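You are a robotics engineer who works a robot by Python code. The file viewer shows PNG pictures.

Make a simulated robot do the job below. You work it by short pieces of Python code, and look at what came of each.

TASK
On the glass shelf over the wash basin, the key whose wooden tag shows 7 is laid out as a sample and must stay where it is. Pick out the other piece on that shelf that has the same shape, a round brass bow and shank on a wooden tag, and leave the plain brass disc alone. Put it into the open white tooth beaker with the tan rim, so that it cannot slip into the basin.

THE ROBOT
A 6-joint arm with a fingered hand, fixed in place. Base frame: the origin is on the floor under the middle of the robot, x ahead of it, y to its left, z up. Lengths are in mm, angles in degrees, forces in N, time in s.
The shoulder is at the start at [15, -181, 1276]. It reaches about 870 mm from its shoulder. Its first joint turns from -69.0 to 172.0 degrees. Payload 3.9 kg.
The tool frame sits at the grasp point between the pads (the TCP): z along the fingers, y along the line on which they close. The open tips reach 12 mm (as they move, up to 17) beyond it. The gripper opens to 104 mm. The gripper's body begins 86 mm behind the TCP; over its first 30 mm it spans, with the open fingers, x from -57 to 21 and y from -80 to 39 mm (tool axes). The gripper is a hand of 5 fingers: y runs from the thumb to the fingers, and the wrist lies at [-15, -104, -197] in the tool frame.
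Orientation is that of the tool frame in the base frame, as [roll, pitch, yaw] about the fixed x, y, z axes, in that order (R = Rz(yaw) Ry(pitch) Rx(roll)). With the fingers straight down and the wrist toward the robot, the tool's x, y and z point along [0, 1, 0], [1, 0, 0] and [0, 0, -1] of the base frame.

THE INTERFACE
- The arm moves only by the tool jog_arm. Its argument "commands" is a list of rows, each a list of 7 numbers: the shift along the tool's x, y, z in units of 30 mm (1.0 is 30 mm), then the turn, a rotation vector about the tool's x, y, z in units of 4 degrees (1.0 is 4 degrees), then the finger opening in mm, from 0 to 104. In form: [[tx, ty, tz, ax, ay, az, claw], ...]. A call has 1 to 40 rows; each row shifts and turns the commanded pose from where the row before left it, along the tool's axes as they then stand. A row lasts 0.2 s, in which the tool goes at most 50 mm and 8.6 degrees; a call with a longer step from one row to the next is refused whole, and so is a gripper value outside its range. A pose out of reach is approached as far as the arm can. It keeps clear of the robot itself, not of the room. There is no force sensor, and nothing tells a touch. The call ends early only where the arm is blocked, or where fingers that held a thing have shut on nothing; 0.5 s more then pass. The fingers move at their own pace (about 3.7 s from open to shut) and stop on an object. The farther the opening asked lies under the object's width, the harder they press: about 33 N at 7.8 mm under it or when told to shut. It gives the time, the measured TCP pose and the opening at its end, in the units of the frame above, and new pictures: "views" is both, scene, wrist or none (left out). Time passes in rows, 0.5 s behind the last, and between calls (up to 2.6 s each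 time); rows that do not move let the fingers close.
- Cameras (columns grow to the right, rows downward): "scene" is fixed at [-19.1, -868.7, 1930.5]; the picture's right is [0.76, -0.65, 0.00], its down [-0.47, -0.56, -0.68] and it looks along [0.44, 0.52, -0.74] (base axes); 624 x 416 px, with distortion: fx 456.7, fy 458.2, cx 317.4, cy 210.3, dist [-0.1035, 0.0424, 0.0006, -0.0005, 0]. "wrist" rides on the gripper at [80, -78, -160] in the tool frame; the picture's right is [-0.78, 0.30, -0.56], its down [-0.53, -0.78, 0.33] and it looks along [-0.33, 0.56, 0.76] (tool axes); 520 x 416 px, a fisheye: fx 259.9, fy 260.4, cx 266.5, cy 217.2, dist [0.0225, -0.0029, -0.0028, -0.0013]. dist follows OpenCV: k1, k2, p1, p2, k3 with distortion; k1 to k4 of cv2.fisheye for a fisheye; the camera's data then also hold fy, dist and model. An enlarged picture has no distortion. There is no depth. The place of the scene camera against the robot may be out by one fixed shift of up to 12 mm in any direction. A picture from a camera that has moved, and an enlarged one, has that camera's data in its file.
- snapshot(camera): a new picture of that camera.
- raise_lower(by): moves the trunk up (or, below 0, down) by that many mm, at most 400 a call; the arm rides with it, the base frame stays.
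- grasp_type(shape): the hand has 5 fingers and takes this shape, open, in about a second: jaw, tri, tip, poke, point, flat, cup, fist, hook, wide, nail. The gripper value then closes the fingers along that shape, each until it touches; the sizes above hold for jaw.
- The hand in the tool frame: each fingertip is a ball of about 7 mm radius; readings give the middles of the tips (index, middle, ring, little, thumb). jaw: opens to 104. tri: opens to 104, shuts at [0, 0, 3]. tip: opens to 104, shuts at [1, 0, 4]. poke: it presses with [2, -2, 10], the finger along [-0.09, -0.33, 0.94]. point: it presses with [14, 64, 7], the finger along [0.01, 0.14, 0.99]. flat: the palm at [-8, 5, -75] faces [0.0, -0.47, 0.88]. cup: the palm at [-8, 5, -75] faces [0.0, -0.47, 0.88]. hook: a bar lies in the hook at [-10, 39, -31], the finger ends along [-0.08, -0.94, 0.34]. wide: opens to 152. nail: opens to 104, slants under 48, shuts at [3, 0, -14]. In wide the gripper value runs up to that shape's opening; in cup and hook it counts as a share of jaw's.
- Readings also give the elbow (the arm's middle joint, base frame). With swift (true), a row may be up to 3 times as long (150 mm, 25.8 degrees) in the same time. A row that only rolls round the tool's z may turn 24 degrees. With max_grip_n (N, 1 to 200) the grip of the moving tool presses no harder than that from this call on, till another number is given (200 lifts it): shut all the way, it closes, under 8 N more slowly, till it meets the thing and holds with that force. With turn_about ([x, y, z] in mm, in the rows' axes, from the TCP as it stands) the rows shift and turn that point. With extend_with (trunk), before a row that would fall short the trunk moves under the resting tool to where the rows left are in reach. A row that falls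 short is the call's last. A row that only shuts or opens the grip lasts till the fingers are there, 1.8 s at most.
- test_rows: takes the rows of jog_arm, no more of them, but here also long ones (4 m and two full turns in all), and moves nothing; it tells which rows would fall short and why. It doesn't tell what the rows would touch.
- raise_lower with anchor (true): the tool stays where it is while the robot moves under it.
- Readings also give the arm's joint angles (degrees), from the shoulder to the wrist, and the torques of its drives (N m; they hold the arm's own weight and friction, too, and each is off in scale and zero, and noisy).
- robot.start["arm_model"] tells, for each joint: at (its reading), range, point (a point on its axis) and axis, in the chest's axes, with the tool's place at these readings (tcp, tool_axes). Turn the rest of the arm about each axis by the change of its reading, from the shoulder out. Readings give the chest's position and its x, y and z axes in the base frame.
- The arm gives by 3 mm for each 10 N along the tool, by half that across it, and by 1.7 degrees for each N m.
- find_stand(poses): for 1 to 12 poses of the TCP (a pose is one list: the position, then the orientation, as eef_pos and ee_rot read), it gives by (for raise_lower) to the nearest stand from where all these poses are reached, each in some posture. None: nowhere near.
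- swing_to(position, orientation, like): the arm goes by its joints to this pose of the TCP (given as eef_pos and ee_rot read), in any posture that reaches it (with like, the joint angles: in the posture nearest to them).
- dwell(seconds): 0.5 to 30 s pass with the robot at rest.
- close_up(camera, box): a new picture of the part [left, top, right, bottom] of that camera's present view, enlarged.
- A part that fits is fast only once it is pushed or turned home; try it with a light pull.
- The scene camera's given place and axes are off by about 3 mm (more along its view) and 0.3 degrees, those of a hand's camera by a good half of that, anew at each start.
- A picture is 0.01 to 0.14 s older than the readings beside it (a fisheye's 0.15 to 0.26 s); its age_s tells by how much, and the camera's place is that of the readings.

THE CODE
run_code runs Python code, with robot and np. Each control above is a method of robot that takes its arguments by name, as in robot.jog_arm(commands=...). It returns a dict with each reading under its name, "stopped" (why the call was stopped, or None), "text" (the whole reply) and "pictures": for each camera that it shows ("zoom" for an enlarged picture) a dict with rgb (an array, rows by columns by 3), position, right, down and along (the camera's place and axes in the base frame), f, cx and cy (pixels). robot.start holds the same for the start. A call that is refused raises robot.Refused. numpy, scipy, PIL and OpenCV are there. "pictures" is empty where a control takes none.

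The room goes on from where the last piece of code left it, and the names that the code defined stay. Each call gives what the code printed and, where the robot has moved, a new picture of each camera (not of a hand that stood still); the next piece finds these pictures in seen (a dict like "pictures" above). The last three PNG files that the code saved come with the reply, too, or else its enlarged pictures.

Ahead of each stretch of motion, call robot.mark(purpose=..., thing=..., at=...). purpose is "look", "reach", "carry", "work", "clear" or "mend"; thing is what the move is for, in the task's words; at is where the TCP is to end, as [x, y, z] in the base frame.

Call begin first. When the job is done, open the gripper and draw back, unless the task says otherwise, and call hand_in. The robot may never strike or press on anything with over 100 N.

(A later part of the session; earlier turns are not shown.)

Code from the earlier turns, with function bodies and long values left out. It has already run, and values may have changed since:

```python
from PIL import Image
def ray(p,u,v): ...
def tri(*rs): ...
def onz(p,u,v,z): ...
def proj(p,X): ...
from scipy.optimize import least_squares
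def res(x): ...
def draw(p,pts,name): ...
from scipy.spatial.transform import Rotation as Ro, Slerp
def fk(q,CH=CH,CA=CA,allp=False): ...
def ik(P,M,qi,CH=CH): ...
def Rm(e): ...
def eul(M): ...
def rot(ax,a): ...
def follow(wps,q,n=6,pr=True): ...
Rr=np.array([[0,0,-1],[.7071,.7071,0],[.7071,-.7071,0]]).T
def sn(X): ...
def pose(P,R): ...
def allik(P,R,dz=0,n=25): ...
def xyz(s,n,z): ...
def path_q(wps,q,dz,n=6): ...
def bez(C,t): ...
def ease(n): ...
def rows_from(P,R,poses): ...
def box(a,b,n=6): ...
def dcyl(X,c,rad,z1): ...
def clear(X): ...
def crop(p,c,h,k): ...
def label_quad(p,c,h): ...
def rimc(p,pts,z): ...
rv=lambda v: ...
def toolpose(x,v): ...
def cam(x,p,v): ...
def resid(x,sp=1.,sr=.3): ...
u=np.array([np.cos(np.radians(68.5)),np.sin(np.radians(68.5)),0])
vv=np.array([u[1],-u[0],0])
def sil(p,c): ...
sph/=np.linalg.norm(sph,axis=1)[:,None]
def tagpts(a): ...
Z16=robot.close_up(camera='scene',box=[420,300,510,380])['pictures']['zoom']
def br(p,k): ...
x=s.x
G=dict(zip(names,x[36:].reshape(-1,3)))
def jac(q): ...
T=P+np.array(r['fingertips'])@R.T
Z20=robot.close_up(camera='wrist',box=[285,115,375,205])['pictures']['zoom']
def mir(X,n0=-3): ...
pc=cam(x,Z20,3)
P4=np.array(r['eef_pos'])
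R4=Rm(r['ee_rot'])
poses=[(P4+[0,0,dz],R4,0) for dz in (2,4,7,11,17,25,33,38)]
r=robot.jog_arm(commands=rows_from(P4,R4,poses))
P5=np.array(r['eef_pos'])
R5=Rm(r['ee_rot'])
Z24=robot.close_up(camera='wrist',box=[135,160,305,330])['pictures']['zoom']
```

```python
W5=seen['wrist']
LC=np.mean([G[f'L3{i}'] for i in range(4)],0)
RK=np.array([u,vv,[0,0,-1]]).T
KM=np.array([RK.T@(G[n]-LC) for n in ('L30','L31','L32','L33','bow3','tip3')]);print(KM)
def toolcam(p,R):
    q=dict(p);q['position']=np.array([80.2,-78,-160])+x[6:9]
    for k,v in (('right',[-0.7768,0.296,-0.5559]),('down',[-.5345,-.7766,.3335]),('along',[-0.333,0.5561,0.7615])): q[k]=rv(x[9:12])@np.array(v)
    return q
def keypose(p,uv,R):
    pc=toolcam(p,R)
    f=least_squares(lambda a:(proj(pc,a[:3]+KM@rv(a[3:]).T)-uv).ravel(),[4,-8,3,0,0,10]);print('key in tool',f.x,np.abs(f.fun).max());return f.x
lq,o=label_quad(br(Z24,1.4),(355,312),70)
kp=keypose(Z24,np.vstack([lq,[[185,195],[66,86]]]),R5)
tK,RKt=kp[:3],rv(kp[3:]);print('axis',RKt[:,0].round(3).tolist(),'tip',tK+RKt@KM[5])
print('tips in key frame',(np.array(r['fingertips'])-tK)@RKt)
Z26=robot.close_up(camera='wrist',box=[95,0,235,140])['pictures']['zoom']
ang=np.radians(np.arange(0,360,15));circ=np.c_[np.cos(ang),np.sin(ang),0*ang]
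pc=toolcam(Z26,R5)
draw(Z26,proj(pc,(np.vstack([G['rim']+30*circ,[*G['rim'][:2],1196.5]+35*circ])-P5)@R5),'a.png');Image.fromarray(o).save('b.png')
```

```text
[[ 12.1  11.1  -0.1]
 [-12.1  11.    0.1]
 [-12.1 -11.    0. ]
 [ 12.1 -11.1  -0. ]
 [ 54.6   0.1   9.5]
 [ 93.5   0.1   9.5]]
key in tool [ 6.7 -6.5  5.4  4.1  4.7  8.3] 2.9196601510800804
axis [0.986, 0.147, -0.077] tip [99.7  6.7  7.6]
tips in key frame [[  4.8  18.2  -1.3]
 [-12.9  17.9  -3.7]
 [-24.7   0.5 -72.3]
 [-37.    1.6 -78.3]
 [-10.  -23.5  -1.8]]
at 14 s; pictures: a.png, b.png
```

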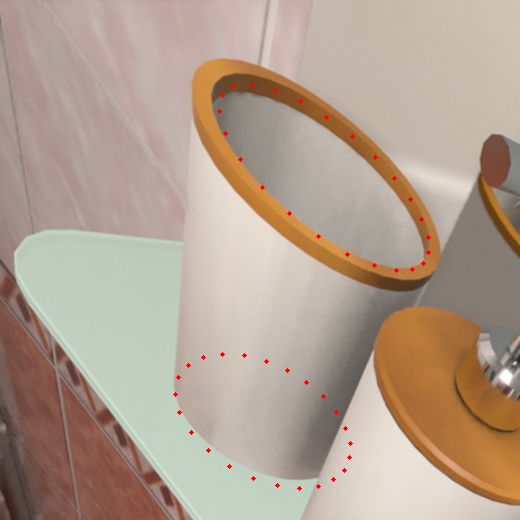

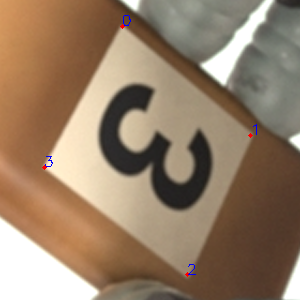

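```python
r=robot.dwell(seconds=1.5);print(r['text'])
P5=np.array(r['eef_pos']);R5=Rm(r['ee_rot']);q5=np.array(r['joint angles'])
Z27=robot.close_up(camera='wrist',box=[135,160,305,330])['pictures']['zoom']
lq2,o=label_quad(br(Z27,1.4),(355,312),70);print('creep px',lq2-lq)
RIM=np.array([432.5,-543.5,1303.5])
def clear(X):
    noz=np.linspace([379,-602,1367],[343,-566,1365],8)
    return np.array([dcyl(X,[379,-600],36,1306),np.linalg.norm(X[:,None]-noz,axis=2).min()-10,dcyl(X,RIM[:2],36,1304),sn(X)[:,1].min()+3])
keyp=tK+np.vstack([box([-28,-16,0],[34,16,12],5),box([34,-12,8],[67,12,12],4),box([67,-4,9],[94,4,12],4)])@RKt.T
hand=np.vstack([box([-20,-45,-60],[22,52,14],10),box([-58,-80,-129],[24,42,-60],10),box([-58,-20,-80],[0,42,-12],6),np.array([80,-78,-160])+25*sph[:60],np.array([-15,-104,-197])+60*sph[:60]])
for yaw in (-25,-15):
    RKb=rot([0,0,1],yaw)@Rr@rot([0,1,0],5)
    Rrel=RKb@RKt.T
    Prel=RIM+[0,0,22]-Rrel@(tK+RKt@[0,0,6])+RKb[:,2]*[1,1,0]*3
    Pabove=Prel+[0,0,92]
    print(yaw,Prel,Rrel.round(2).tolist(),'tip',Prel+Rrel@(tK+RKt@KM[5]),'hand clear',clear(Prel+hand@Rrel.T))
    sl=Slerp([0,1],Ro.from_matrix([R5,Rrel]))
    C=[P5,P5+[-15,10,110],xyz(-200,150,1450),xyz(-85,125,1445),Pabove]
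    poses=[(bez(C,t),sl(np.clip((t-.04)/.92,0,1)).as_matrix(),0) for t in ease(32)]
    q=q5
    for P,R,g in poses[1::2]+[(Prel,Rrel,0)]:
        q,e=ik(P,R,q);print(sn(P),'hand',clear(P+hand@R.T),'key',clear(P+keyp@R.T),q,round(e,1))
```

```text
t: 15.7
eef_pos: [278.2, -661.7, 1248.0]
ee_rot: [178.0, 3.2, 68.8]
gripper_width: 19.4
shape: tri
fingertips: [[8.7, 12.3, 5.1], [-8.9, 9.5, 4.1], [-24.1, -4.8, -64.6], [-36.9, -5.2, -69.5], [-0.1, -31.0, 2.5]]
joint angles: [37.7, 120.4, 0.0, 46.5, -73.3, 93.1, 155.6]
joint torques: [1.13, 16.07, -0.37, -0.52, 0.93, -0.77, 0.08]
elbow: [9.7, -465.6, 1237.7]
trunk travel left (down, up): [-189.0, 268.0]
chest position: [21.2, -4.6, 1081.4]
chest axes: [[0.9824, 0.0009, -0.1865], [0.0, 1.0, 0.0046], [0.1865, -0.0045, 0.9824]]
creep px [[-0.   0. ]
 [ 0.2  0.1]
 [-0.1  0.1]
 [-0.   0.1]]
-25 [ 436.  -532.8 1331.8] [[-0.13, 0.9, 0.41], [-0.05, 0.41, -0.91], [-0.99, -0.14, -0.01]] tip [ 432.  -541.9 1232. ] hand clear [10.9 36.1  1.6 28.1]
[-271.2   79.9 1259.6] hand [ 36.5  60.7 114.2  21.8] key [ 26.6 109.8  77.4  68.3] [ 35.3 121.7   0.   42.9 -70.9  93.5 153.2] 0.0
[-270.    83.5 1277.1] hand [ 33.9  56.4 111.4  25.2] key [29.8 97.4 80.1 71.3] [ 33.6 124.1   0.   41.8 -68.9  93.  150.8] 0.0
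[-266.3   88.8 1299.1] hand [ 29.4  47.9 106.7  30.6] key [34.2 85.5 83.8 74.9] [ 33.3 126.9   0.   42.7 -68.   91.7 147.6] 0.0
[-258.9   95.7 1323.7] hand [ 25.   36.1 101.2  38.1] key [38.6 69.4 86.9 79.7] [ 33.4 129.9   0.   44.7 -67.2  89.8 144.4] 0.0
[-247.   103.3 1349. ] hand [30.9 25.3 95.  47.4] key [42.9 53.1 88.6 85.3] [ 33.9 133.    0.   47.6 -66.4  87.2 141.2] 0.0
[-230.4  110.7 1373.1] hand [50.3 13.9 91.3 57.6] key [50.5 34.2 88.6 90.8] [ 34.5 136.1   0.   51.4 -65.8  83.9 138.2] 0.0
[-209.8  116.6 1394.4] hand [69.1  3.4 91.6 65.7] key [59.7 20.8 87.1 95.2] [ 35.3 139.    0.   55.9 -65.3  79.8 135.4] 0.0
[-186.2  119.8 1411.5] hand [84.6 14.3 94.9 71.2] key [67.7 12.1 82.8 97.4] [ 35.9 141.4   0.   60.7 -65.2  74.9 132.6] 0.0
[-161.3  119.6 1423.8] hand [96.1 26.8 99.5 73.7] key [72.9 19.7 74.8 96.6] [ 36.3 143.3   0.   65.6 -65.6  69.4 129.9] 0.0
[-137.   115.6 1431.2] hand [103.5  35.4 103.7  72.8] key [72.6 27.9 63.4 92.5] [ 36.5 144.4   0.   70.3 -66.8  63.5 127.3] 0.0
[-115.3  108.1 1434.4] hand [106.8  38.9 105.2  68.6] key [67.1 31.1 49.4 85.4] [ 36.4 144.6   0.   74.4 -68.8  57.7 124.6] 0.0
[ -97.4   97.8 1434.3] hand [107.3  39.8 103.8  61.6] key [58.8 38.1 35.5 76. ] [ 36.2 144.    0.   77.8 -71.5  52.3 122. ] 0.0
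[ -84.1   86.1 1432.1] hand [106.5  43.7 100.4  52.9] key [50.6 45.9 27.1 65.3] [ 36.  142.7   0.   80.3 -74.5  47.7 119.2] 0.0
[ -75.5   74.5 1429. ] hand [105.2  46.8  96.6  43.8] key [44.  50.4 24.  54.7] [ 35.7 140.9   0.   82.  -77.4  43.9 116.4] 0.0
[ -70.7   64.4 1426. ] hand [103.5  48.   94.   35.2] key [41.3 52.9 21.5 45.2] [ 35.1 139.6   0.   82.4 -79.   41.7 114.7] 0.0
[ -68.5   57.4 1423.8] hand [101.5  47.6  92.6  28.1] key [41.7 54.3 19.3 38.2] [ 34.  139.4   0.   81.7 -79.1  40.9 114.7] 0.0
[ -68.5   57.4 1331.8] hand [10.9 36.1  1.6 28.1] key [24.2 51.5  0.  38.2] [  43.4  125.3    0.    99.3 -104.3   48.4  130.2] 0.0
-15 [ 434.1 -532.4 1331.8] [[-0.12, 0.82, 0.57], [-0.07, 0.56, -0.82], [-0.99, -0.14, -0.01]] tip [ 431.7 -542.  1232. ] hand clear [10.3 30.1  1.6 38.3]
[-271.2   79.9 1259.6] hand [ 36.5  60.7 114.2  21.8] key [ 26.6 109.8  77.4  68.3] [ 35.3 121.7   0.   42.9 -70.9  93.5 153.2] 0.0
[-270.    83.5 1277.1] hand [ 33.8  56.6 111.4  25.2] key [30.  97.3 80.4 71.2] [ 33.9 124.    0.   41.9 -68.9  92.9 150.7] 0.0
[-266.3   88.8 1299.1] hand [ 29.2  47.9 106.5  30.5] key [34.8 85.5 84.6 74.5] [ 34.  126.5   0.   43.1 -67.8  91.4 147.2] 0.0
[-258.9   95.7 1323.7] hand [ 24.3  36.2 100.7  38.1] key [39.6 69.3 88.3 79.1] [ 34.5 129.2   0.   45.2 -66.8  89.3 143.6] 0.0
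[-247.   103.3 1349. ] hand [31.7 25.4 94.1 47.6] key [44.3 53.  90.5 84.4] [ 35.4 132.    0.   48.2 -65.7  86.6 139.9] 0.0
[-230.5  110.7 1373.1] hand [52.  13.1 91.  58.3] key [52.4 34.5 91.1 89.7] [ 36.5 134.7   0.   52.2 -64.6  83.  136.3] 0.0
[-209.8  116.6 1394.4] hand [70.8  3.5 92.2 67.4] key [61.8 21.4 89.9 94. ] [ 37.6 137.1   0.   56.7 -63.6  78.6 132.7] 0.0
[-186.2  119.9 1411.5] hand [86.1 15.7 96.4 73.8] key [69.7 13.2 85.6 96.2] [ 38.6 139.    0.   61.5 -62.9  73.5 129. ] 0.0
[-161.4  119.8 1423.8] hand [ 97.2  27.6 101.5  77.3] key [74.7 21.  77.4 95.6] [ 39.3 140.2   0.   66.4 -62.7  67.8 125.1] 0.0
[-137.2  115.9 1431.2] hand [103.5  34.5 105.3  77.6] key [73.8 26.7 65.5 91.8] [ 39.8 140.6   0.   70.9 -63.1  61.8 121. ] 0.0
[-115.6  108.6 1434.4] hand [105.8  36.4 106.1  74.6] key [67.  29.4 50.9 85.1] [ 40.1 140.    0.   74.8 -64.1  56.  116.5] 0.0
[ -97.9   98.6 1434.3] hand [106.1  37.7 104.8  68.8] key [58.3 37.5 36.3 76.2] [ 40.1 138.6   0.   77.9 -65.6  50.8 111.7] 0.0
[ -84.8   87.1 1432.1] hand [105.6  42.5 101.1  61.3] key [50.1 45.6 27.1 66.1] [ 40.1 136.4   0.   80.  -67.1  46.4 106.5] 0.0
[ -76.3   75.7 1429. ] hand [104.9  45.9  97.2  53.2] key [43.7 50.4 24.  56. ] [ 40.  133.9   0.   81.2 -68.3  43.  101.2] 0.0
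[ -71.6   65.9 1426. ] hand [103.4  47.2  94.2  45.1] key [41.2 52.9 21.5 47. ] [ 39.5 132.3   0.   81.3 -68.7  41.   97.8] 0.0
[ -69.5   59.1 1423.8] hand [101.4  46.8  92.6  38.3] key [41.5 54.3 19.3 40.2] [ 38.4 132.1   0.   80.7 -68.5  40.2  97.5] 0.0
[ -69.5   59.1 1331.8] hand [10.3 30.1  1.6 38.3] key [24.4 52.5  0.  40.2] [ 54.1 111.3   0.   97.4 -98.6  52.3 110.6] 0.0
at 16 s; pictures: scene, wrist, 054_zoom.png
```

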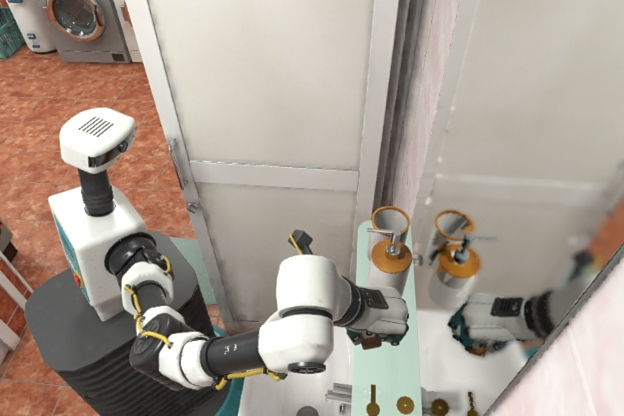

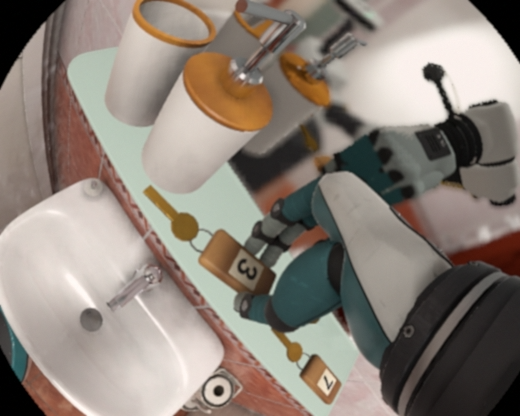

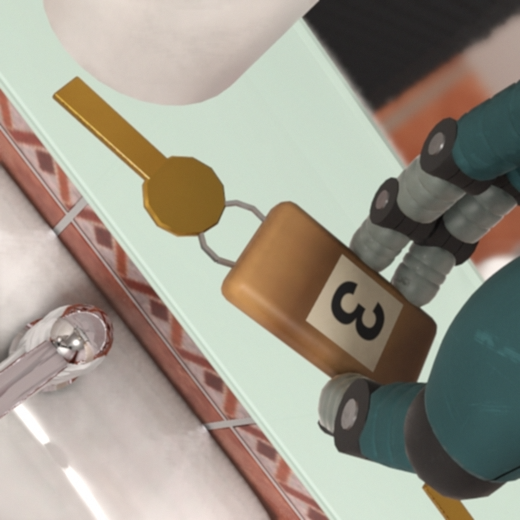

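```python
hand=np.vstack([hand,np.linspace([20,-78,-160],[80,-78,-160],5)])
RKb=rot([0,0,1],-18)@Rr@rot([0,1,0],8)@rot([0,0,1],4)
Rrel=RKb@RKt.T
mid=tK+RKt@[25,0,7]
Prel=RIM-Rrel@mid;Prel[2]=1331
tipT=tK+RKt@KM[5]
Pabove=RIM-Rrel@(tK+RKt@[65,0,9]);Pabove[2]=1426
print(Prel,Pabove,Rrel.round(2).tolist(),'tip',Prel+Rrel@tipT,Pabove+Rrel@tipT)
sl=Slerp([0,1],Ro.from_matrix([R5,Rrel]))
C=[P5,xyz(-285,105,1380),xyz(-245,175,1490),xyz(-85,135,1460),Pabove]
poses=[(bez(C,t),sl(np.clip((t-.04)/.92,0,1)).as_matrix(),0) for t in ease(32)]
q=q5
for P,R,g in poses[1::2]+[(Prel,Rrel,0)]:
    q,e=ik(P,R,q);print(sn(P),'hand',clear(P+hand@R.T),'key',clear(P+keyp@R.T),q,round(e,1))
rows=rows_from(P5,R5,poses);print(np.linalg.norm(np.array(rows)[:,:3],axis=1).max()*30,np.linalg.norm(np.array(rows)[:,3:6],axis=1).max()*4)
print(robot.test_rows(commands=rows_from(P5,R5,poses+[(Prel,Rrel,0)]))['text'])
```

```text
[ 432.7 -533.4 1331. ] [ 431.8 -537.8 1426. ] [[-0.09, 0.85, 0.52], [0.01, 0.52, -0.85], [-1.0, -0.07, -0.06]] tip [ 433.6 -535.  1230.8] [ 432.7 -539.4 1325.8]
[-272.4   80.9 1261.9] hand [ 37.6  61.9 115.4  22.8] key [ 28.1 107.8  78.9  69.3] [ 35.  122.    0.   42.3 -70.5  93.7 152.9] 0.0
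[-273.4   86.2 1282.9] hand [ 37.5  60.5 115.2  27.9] key [34.  92.5 84.4 73.9] [ 33.  124.8   0.   40.2 -67.9  93.5 149.7] 0.0
[-272.7   93.7 1309.1] hand [ 37.4  54.3 114.6  35.5] key [42.1 78.2 92.  79.6] [ 32.4 127.8   0.   39.7 -66.2  92.6 145.6] 0.0
[-269.1  103.  1338.2] hand [ 40.2  49.8 114.1  45.6] key [50.5 64.  99.6 86.8] [ 32.4 131.1   0.   40.  -64.5  91.3 141.2] 0.0
[-261.2  113.2 1367.7] hand [ 56.8  44.6 116.1  57.5] key [ 62.8  52.1 107.2  94.8] [ 32.9 134.3   0.   41.5 -62.9  89.2 137. ] 0.0
[-247.9  122.8 1395.2] hand [ 78.5  37.7 121.   70.2] key [ 77.5  46.4 114.  102.4] [ 34.  137.3   0.   44.4 -61.5  86.3 133.2] 0.0
[-229.3  130.2 1418.4] hand [ 98.6  35.7 126.1  80.2] key [ 89.7  43.9 117.1 108.2] [ 35.3 139.8   0.   48.7 -60.4  82.3 129.8] 0.0
[-206.   134.  1435.9] hand [114.1  44.2 129.6  86.7] key [ 97.2  42.  114.4 110.8] [ 36.8 141.7   0.   54.1 -59.7  77.2 126.9] 0.0
[-179.7  133.3 1446.9] hand [123.2  53.  130.6  89.3] key [ 97.6  41.5 105.2 109.5] [ 38.  142.8   0.   60.  -59.7  71.3 124.2] 0.0
[-152.7  127.8 1451.6] hand [126.   56.2 129.2  87.5] key [ 91.8  42.7  90.5 103.9] [ 38.8 143.1   0.   65.8 -60.5  64.8 121.5] 0.0
[-127.6  118.  1451.2] hand [123.3  53.6 125.2  81.6] key [82.1 38.9 71.9 94.6] [ 39.2 142.5   0.   71.  -62.2  58.3 118.8] 0.0
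[-106.6  105.1 1447.1] hand [117.7  47.7 119.   72.6] key [70.2 39.9 52.7 82.6] [ 39.2 141.    0.   75.1 -64.5  52.3 115.7] 0.0
[ -91.1   90.8 1441.2] hand [112.   46.  112.8  61.9] key [59.  46.6 37.4 69.3] [ 39.1 138.8   0.   78.1 -67.1  47.3 112.3] 0.0
[ -81.4   76.8 1434.9] hand [107.6  45.9 105.6  51. ] key [50.  50.  29.5 56.5] [ 38.9 136.2   0.   79.9 -69.4  43.3 108.5] 0.0
[ -76.6   65.  1429.6] hand [103.5  44.6 100.1  40.7] key [45.4 51.5 24.3 45.3] [ 38.3 134.4   0.   80.4 -70.7  41.  106. ] 0.0
[ -74.9   56.8 1426. ] hand [99.9 42.6 96.7 32.6] key [44.5 51.9 20.7 37.1] [ 37.3 133.9   0.   79.8 -70.9  40.2 105.8] 0.0
[ -71.2   59.3 1331. ] hand [ 5.6 32.8  2.2 35.1] key [24.4 49.5  0.  39.7] [  51.4  115.1    0.    98.  -100.4   50.8  120.8] 0.0
16.19272692751188 4.437874485959683
every row is in reach
fingertips at the last pose, as now bent (base frame): [[446.0, -534.0, 1321.0], [446.0, -534.0, 1339.0], [399.0, -483.0, 1360.0], [397.0, -479.0, 1373.0], [409.0, -555.0, 1333.0]]
at 16 s; pictures: scene, wrist
```

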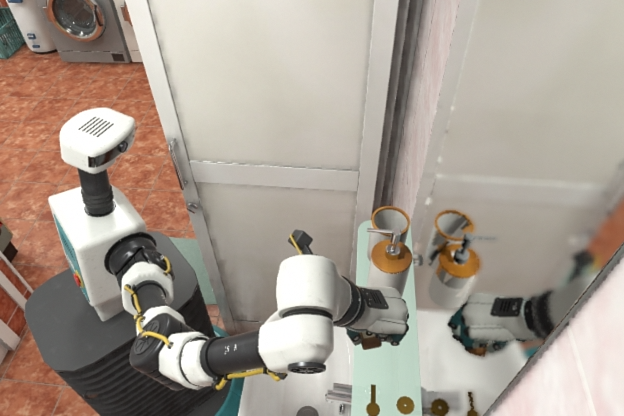

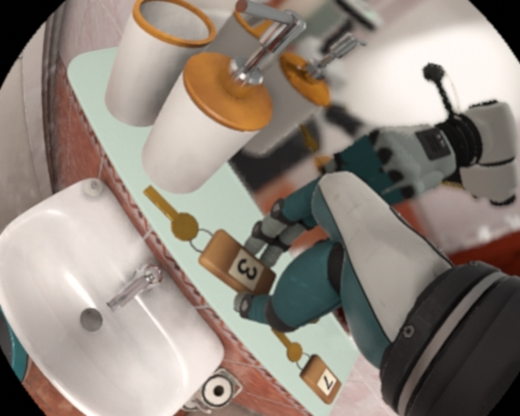

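```python
robot.mark(purpose='carry',thing='the key with the wooden tag showing 3',at=[float(v) for v in Prel])
r=robot.jog_arm(commands=rows);print(r['text'])
P6=np.array(r['eef_pos']);R6=Rm(r['ee_rot']);print(P6-Pabove,Ro.from_matrix(R6@Rrel.T).as_rotvec(degrees=True))
Z28=robot.close_up(camera='wrist',box=[70,130,300,330])['pictures']['zoom']
Z29=robot.close_up(camera='scene',box=[330,130,470,260])['pictures']['zoom']
```

```text
t: 22.6
eef_pos: [433.9, -541.0, 1426.2]
ee_rot: [-133.0, 85.0, 167.9]
gripper_width: 19.3
shape: tri
fingertips: [[10.7, 12.3, 4.8], [-10.8, 9.6, 4.0], [-24.8, -4.4, -65.0], [-36.9, -5.2, -69.5], [-0.7, -30.9, 2.9]]
joint angles: [36.3, 135.2, 0.0, 79.3, -70.0, 39.8, 106.4]
joint torques: [3.28, 11.08, -0.12, -3.75, 0.46, -1.24, 0.09]
elbow: [-16.2, -415.8, 1300.5]
joints allow a turn about the tool's z of: [30.0, -40.0]
trunk travel left (down, up): [-189.0, 268.0]
chest position: [20.1, -4.1, 1082.6]
chest axes: [[0.9824, 0.0007, -0.1868], [0.0, 1.0, 0.0039], [0.1868, -0.0038, 0.9824]]
[ 2.1 -3.2  0.2] [ 0.2 -0.1 -0.4]
at 23 s; pictures: scene, wrist, 059_zoom.png, 060_zoom.png
```

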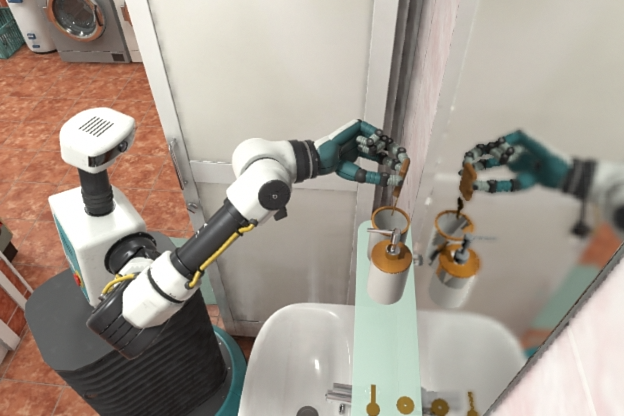

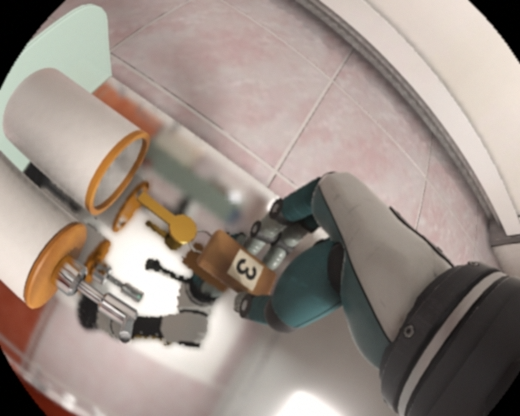

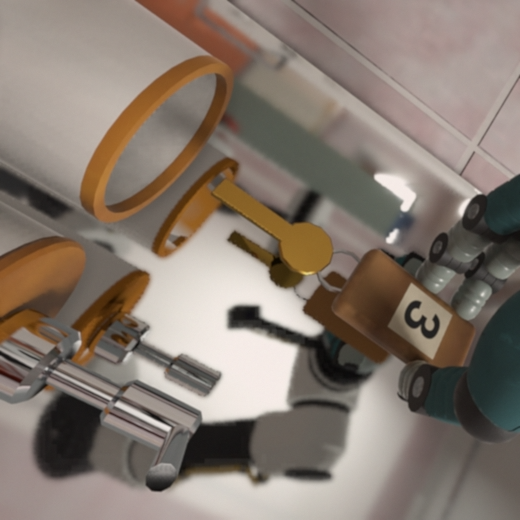

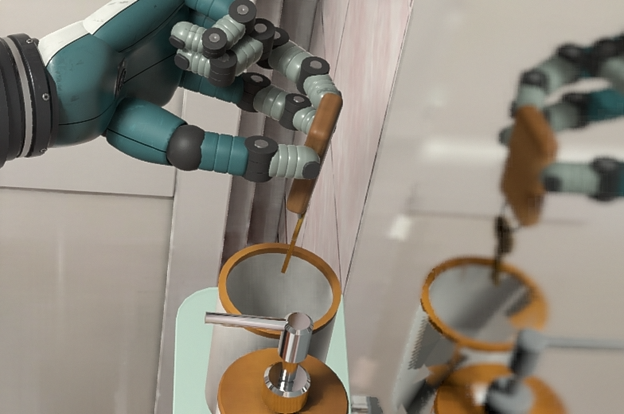

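```python
def wcam(p,P,R):
    q=toolcam(p,R);q['position']=P+R@q['position']
    for k in ('right','down','along'): q[k]=R@q[k]
    return q
cw,cs=wcam(Z28,P6,R6),cam(x,Z29,'s')
tip,e=tri(ray(cw,219,188),ray(cs,284,271));print('tip',tip,e,P6+R6@tipT)
bow,e=tri(ray(cw,307,248),ray(cs,297,232));print('bow',bow,e)
rim,e=tri(ray(cw,162,141),ray(cs,280,287));print('rim',rim,e)
print('noz',tri(ray(cw,160,480),ray(cs,206,318)))
draw(Z28,proj(cw,np.vstack([RIM+35*circ,RIM])),'a.png');draw(Z29,proj(cs,np.vstack([RIM+35*circ,RIM,P6+np.array(r['fingertips'])@R6.T])),'b.png')
```

```text
tip [ 428.6 -547.5 1325.1] [1.56, 1.56] [ 435.  -542.2 1326. ]
bow [ 428.5 -550.6 1361.8] [3.25, 3.25]
rim [ 432.5 -544.2 1302.2] [0.8, 0.8]
noz (array([ 344.2, -567. , 1365.9]), [0.7, 0.7])
at 23 s; pictures: a.png, b.png
```

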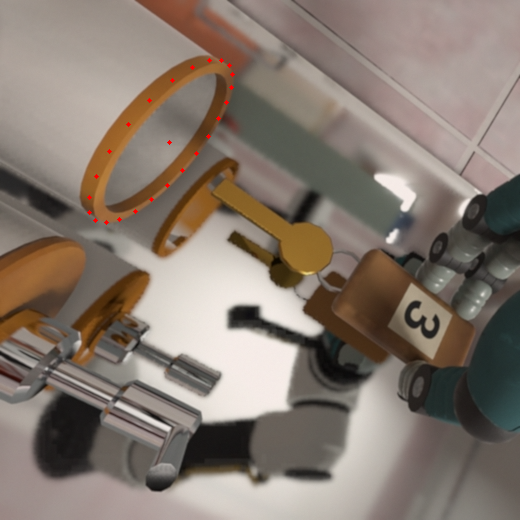

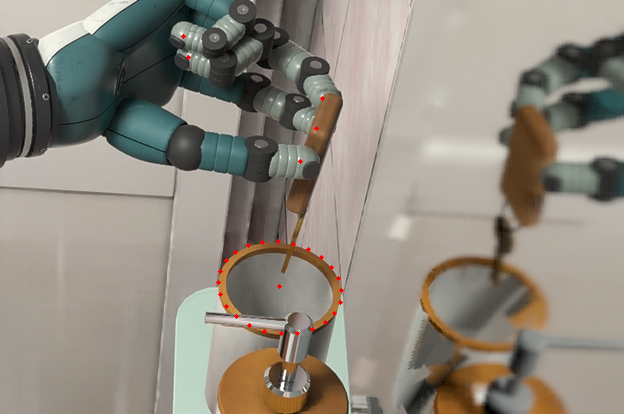

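```python
Prel=np.array([435.5,-536.5,1330.])
robot.mark(purpose='carry',thing='the key with the wooden tag showing 3',at=[float(v) for v in Prel])
poses=[(bez([P6,Prel+[0,0,55],Prel],t),R6,0) for t in ease(12)]
r=robot.jog_arm(commands=rows_from(P6,R6,poses));print(r['text'])
P7=np.array(r['eef_pos']);R7=Rm(r['ee_rot'])
Z30=robot.close_up(camera='wrist',box=[140,160,320,340])['pictures']['zoom']
Z31=robot.close_up(camera='scene',box=[340,175,440,265])['pictures']['zoom']
```

```text
t: 25.5
eef_pos: [434.7, -536.8, 1330.0]
ee_rot: [-133.9, 85.0, 167.1]
gripper_width: 20.3
shape: tri
fingertips: [[9.3, 11.3, 3.2], [-9.0, 9.2, 4.9], [-24.8, -4.4, -65.0], [-36.9, -5.2, -69.5], [0.4, -30.8, 3.4]]
joint angles: [49.2, 117.9, 0.0, 97.6, -99.2, 48.7, 122.6]
joint torques: [2.83, 11.51, -0.25, -3.15, 0.19, -1.0, 0.06]
elbow: [-14.0, -470.9, 1214.6]
joints allow a turn about the tool's z of: [10.0, -70.0]
trunk travel left (down, up): [-189.0, 268.0]
chest position: [20.1, -4.3, 1082.5]
chest axes: [[0.9824, 0.0008, -0.1868], [0.0, 1.0, 0.0041], [0.1868, -0.004, 0.9824]]
at 25 s; pictures: scene, wrist, 063_zoom.png, 064_zoom.png
```

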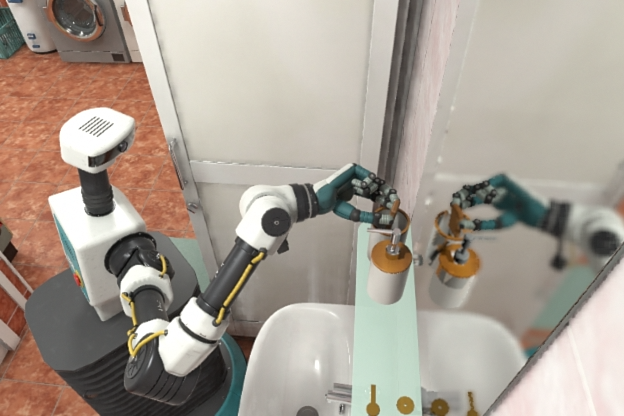

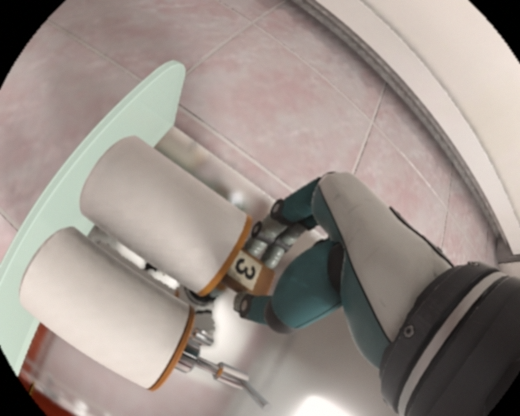

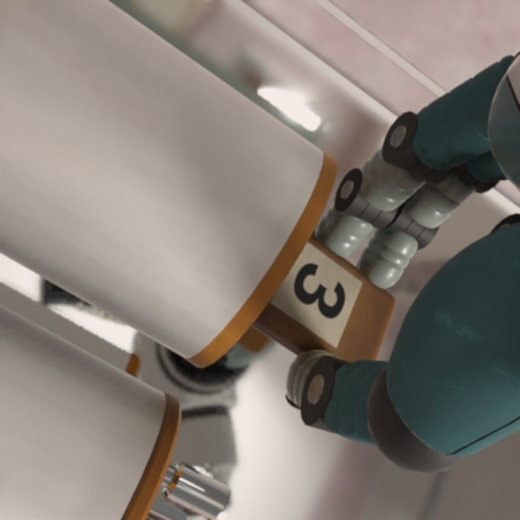

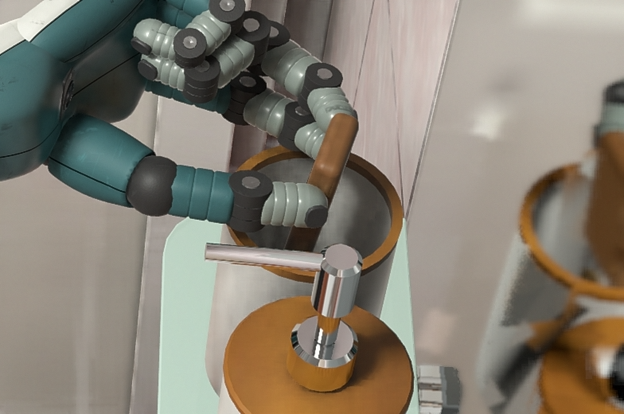

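```python
back=np.array([-.62,.78,0])
Pend=P7+back*120+[0,0,75]
poses=[(P7,R7,54)]*3+[(bez([P7,P7+[0,0,50],P7+back*40+[0,0,70],Pend],t),R7,54) for t in ease(12)]
rows=rows_from(P7,R7,poses)
t=robot.test_rows(commands=rows)['text'];print(t)
if t.startswith('every row'):
    robot.mark(purpose='clear',thing='the key in the white tooth beaker',at=[float(v) for v in Pend])
    r=robot.jog_arm(commands=rows);print(r['text'])
    Z32=robot.close_up(camera='scene',box=[340,190,460,310])['pictures']['zoom']
    Z33=robot.close_up(camera='scene',box=[320,280,460,416])['pictures']['zoom']
    Z34=robot.close_up(camera='wrist',box=[20,130,220,330])['pictures']['zoom']
```

```text
every row is in reach
fingertips at the last pose, as now bent (base frame): [[371.0, -440.0, 1395.0], [372.0, -441.0, 1413.0], [326.0, -389.0, 1434.0], [324.0, -385.0, 1446.0], [336.0, -461.0, 1407.0]]
t: 30.3
eef_pos: [360.7, -442.7, 1406.3]
ee_rot: [-134.2, 84.9, 166.6]
gripper_width: 54.0
shape: tri
fingertips: [[8.5, 34.6, 4.1], [-8.5, 34.4, 3.9], [-24.9, -7.4, -55.9], [-35.8, -7.5, -62.1], [0.0, -34.6, 2.1]]
joint angles: [51.3, 142.0, 0.0, 100.1, -76.0, 46.7, 123.9]
joint torques: [-1.13, 6.88, -0.07, -5.47, 0.17, -0.96, 0.1]
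elbow: [-90.3, -385.2, 1292.4]
joints allow a turn about the tool's z of: [20.0, -20.0]
trunk travel left (down, up): [-189.0, 268.0]
chest position: [19.6, -3.1, 1082.7]
chest axes: [[0.9825, 0.0006, -0.1863], [0.0, 1.0, 0.0033], [0.1863, -0.0033, 0.9825]]
at 30 s; pictures: scene, wrist, 068_zoom.png, 069_zoom.png, 070_zoom.png
```

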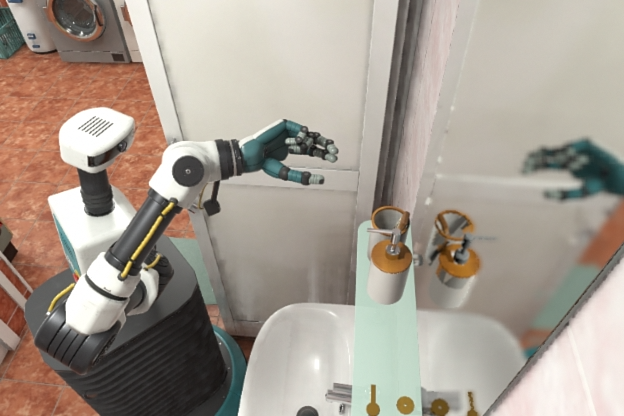

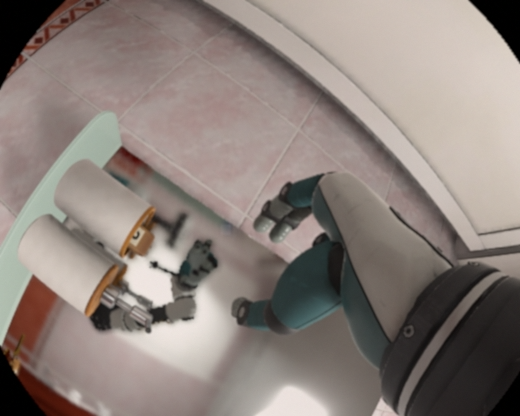

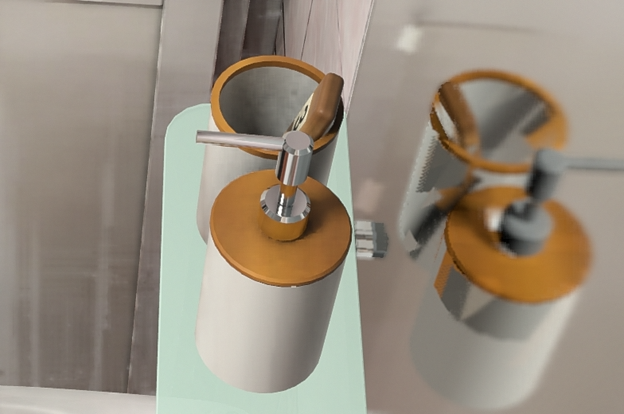

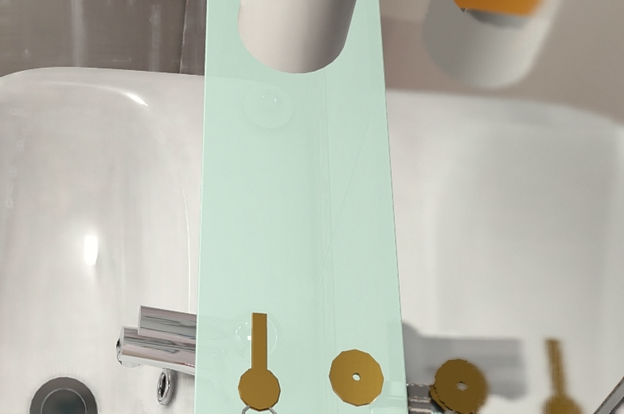

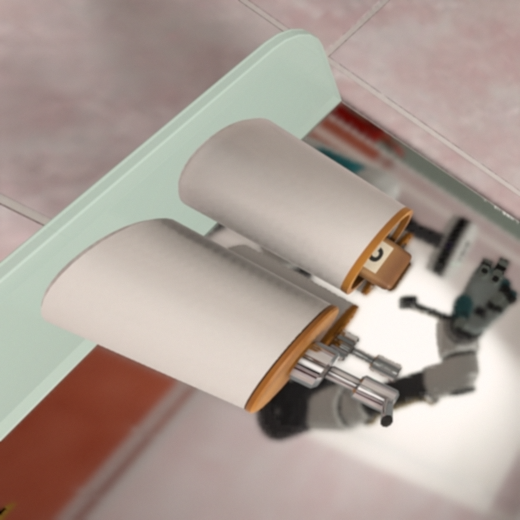

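Request:
hand_in()

```text
Handed in.
```

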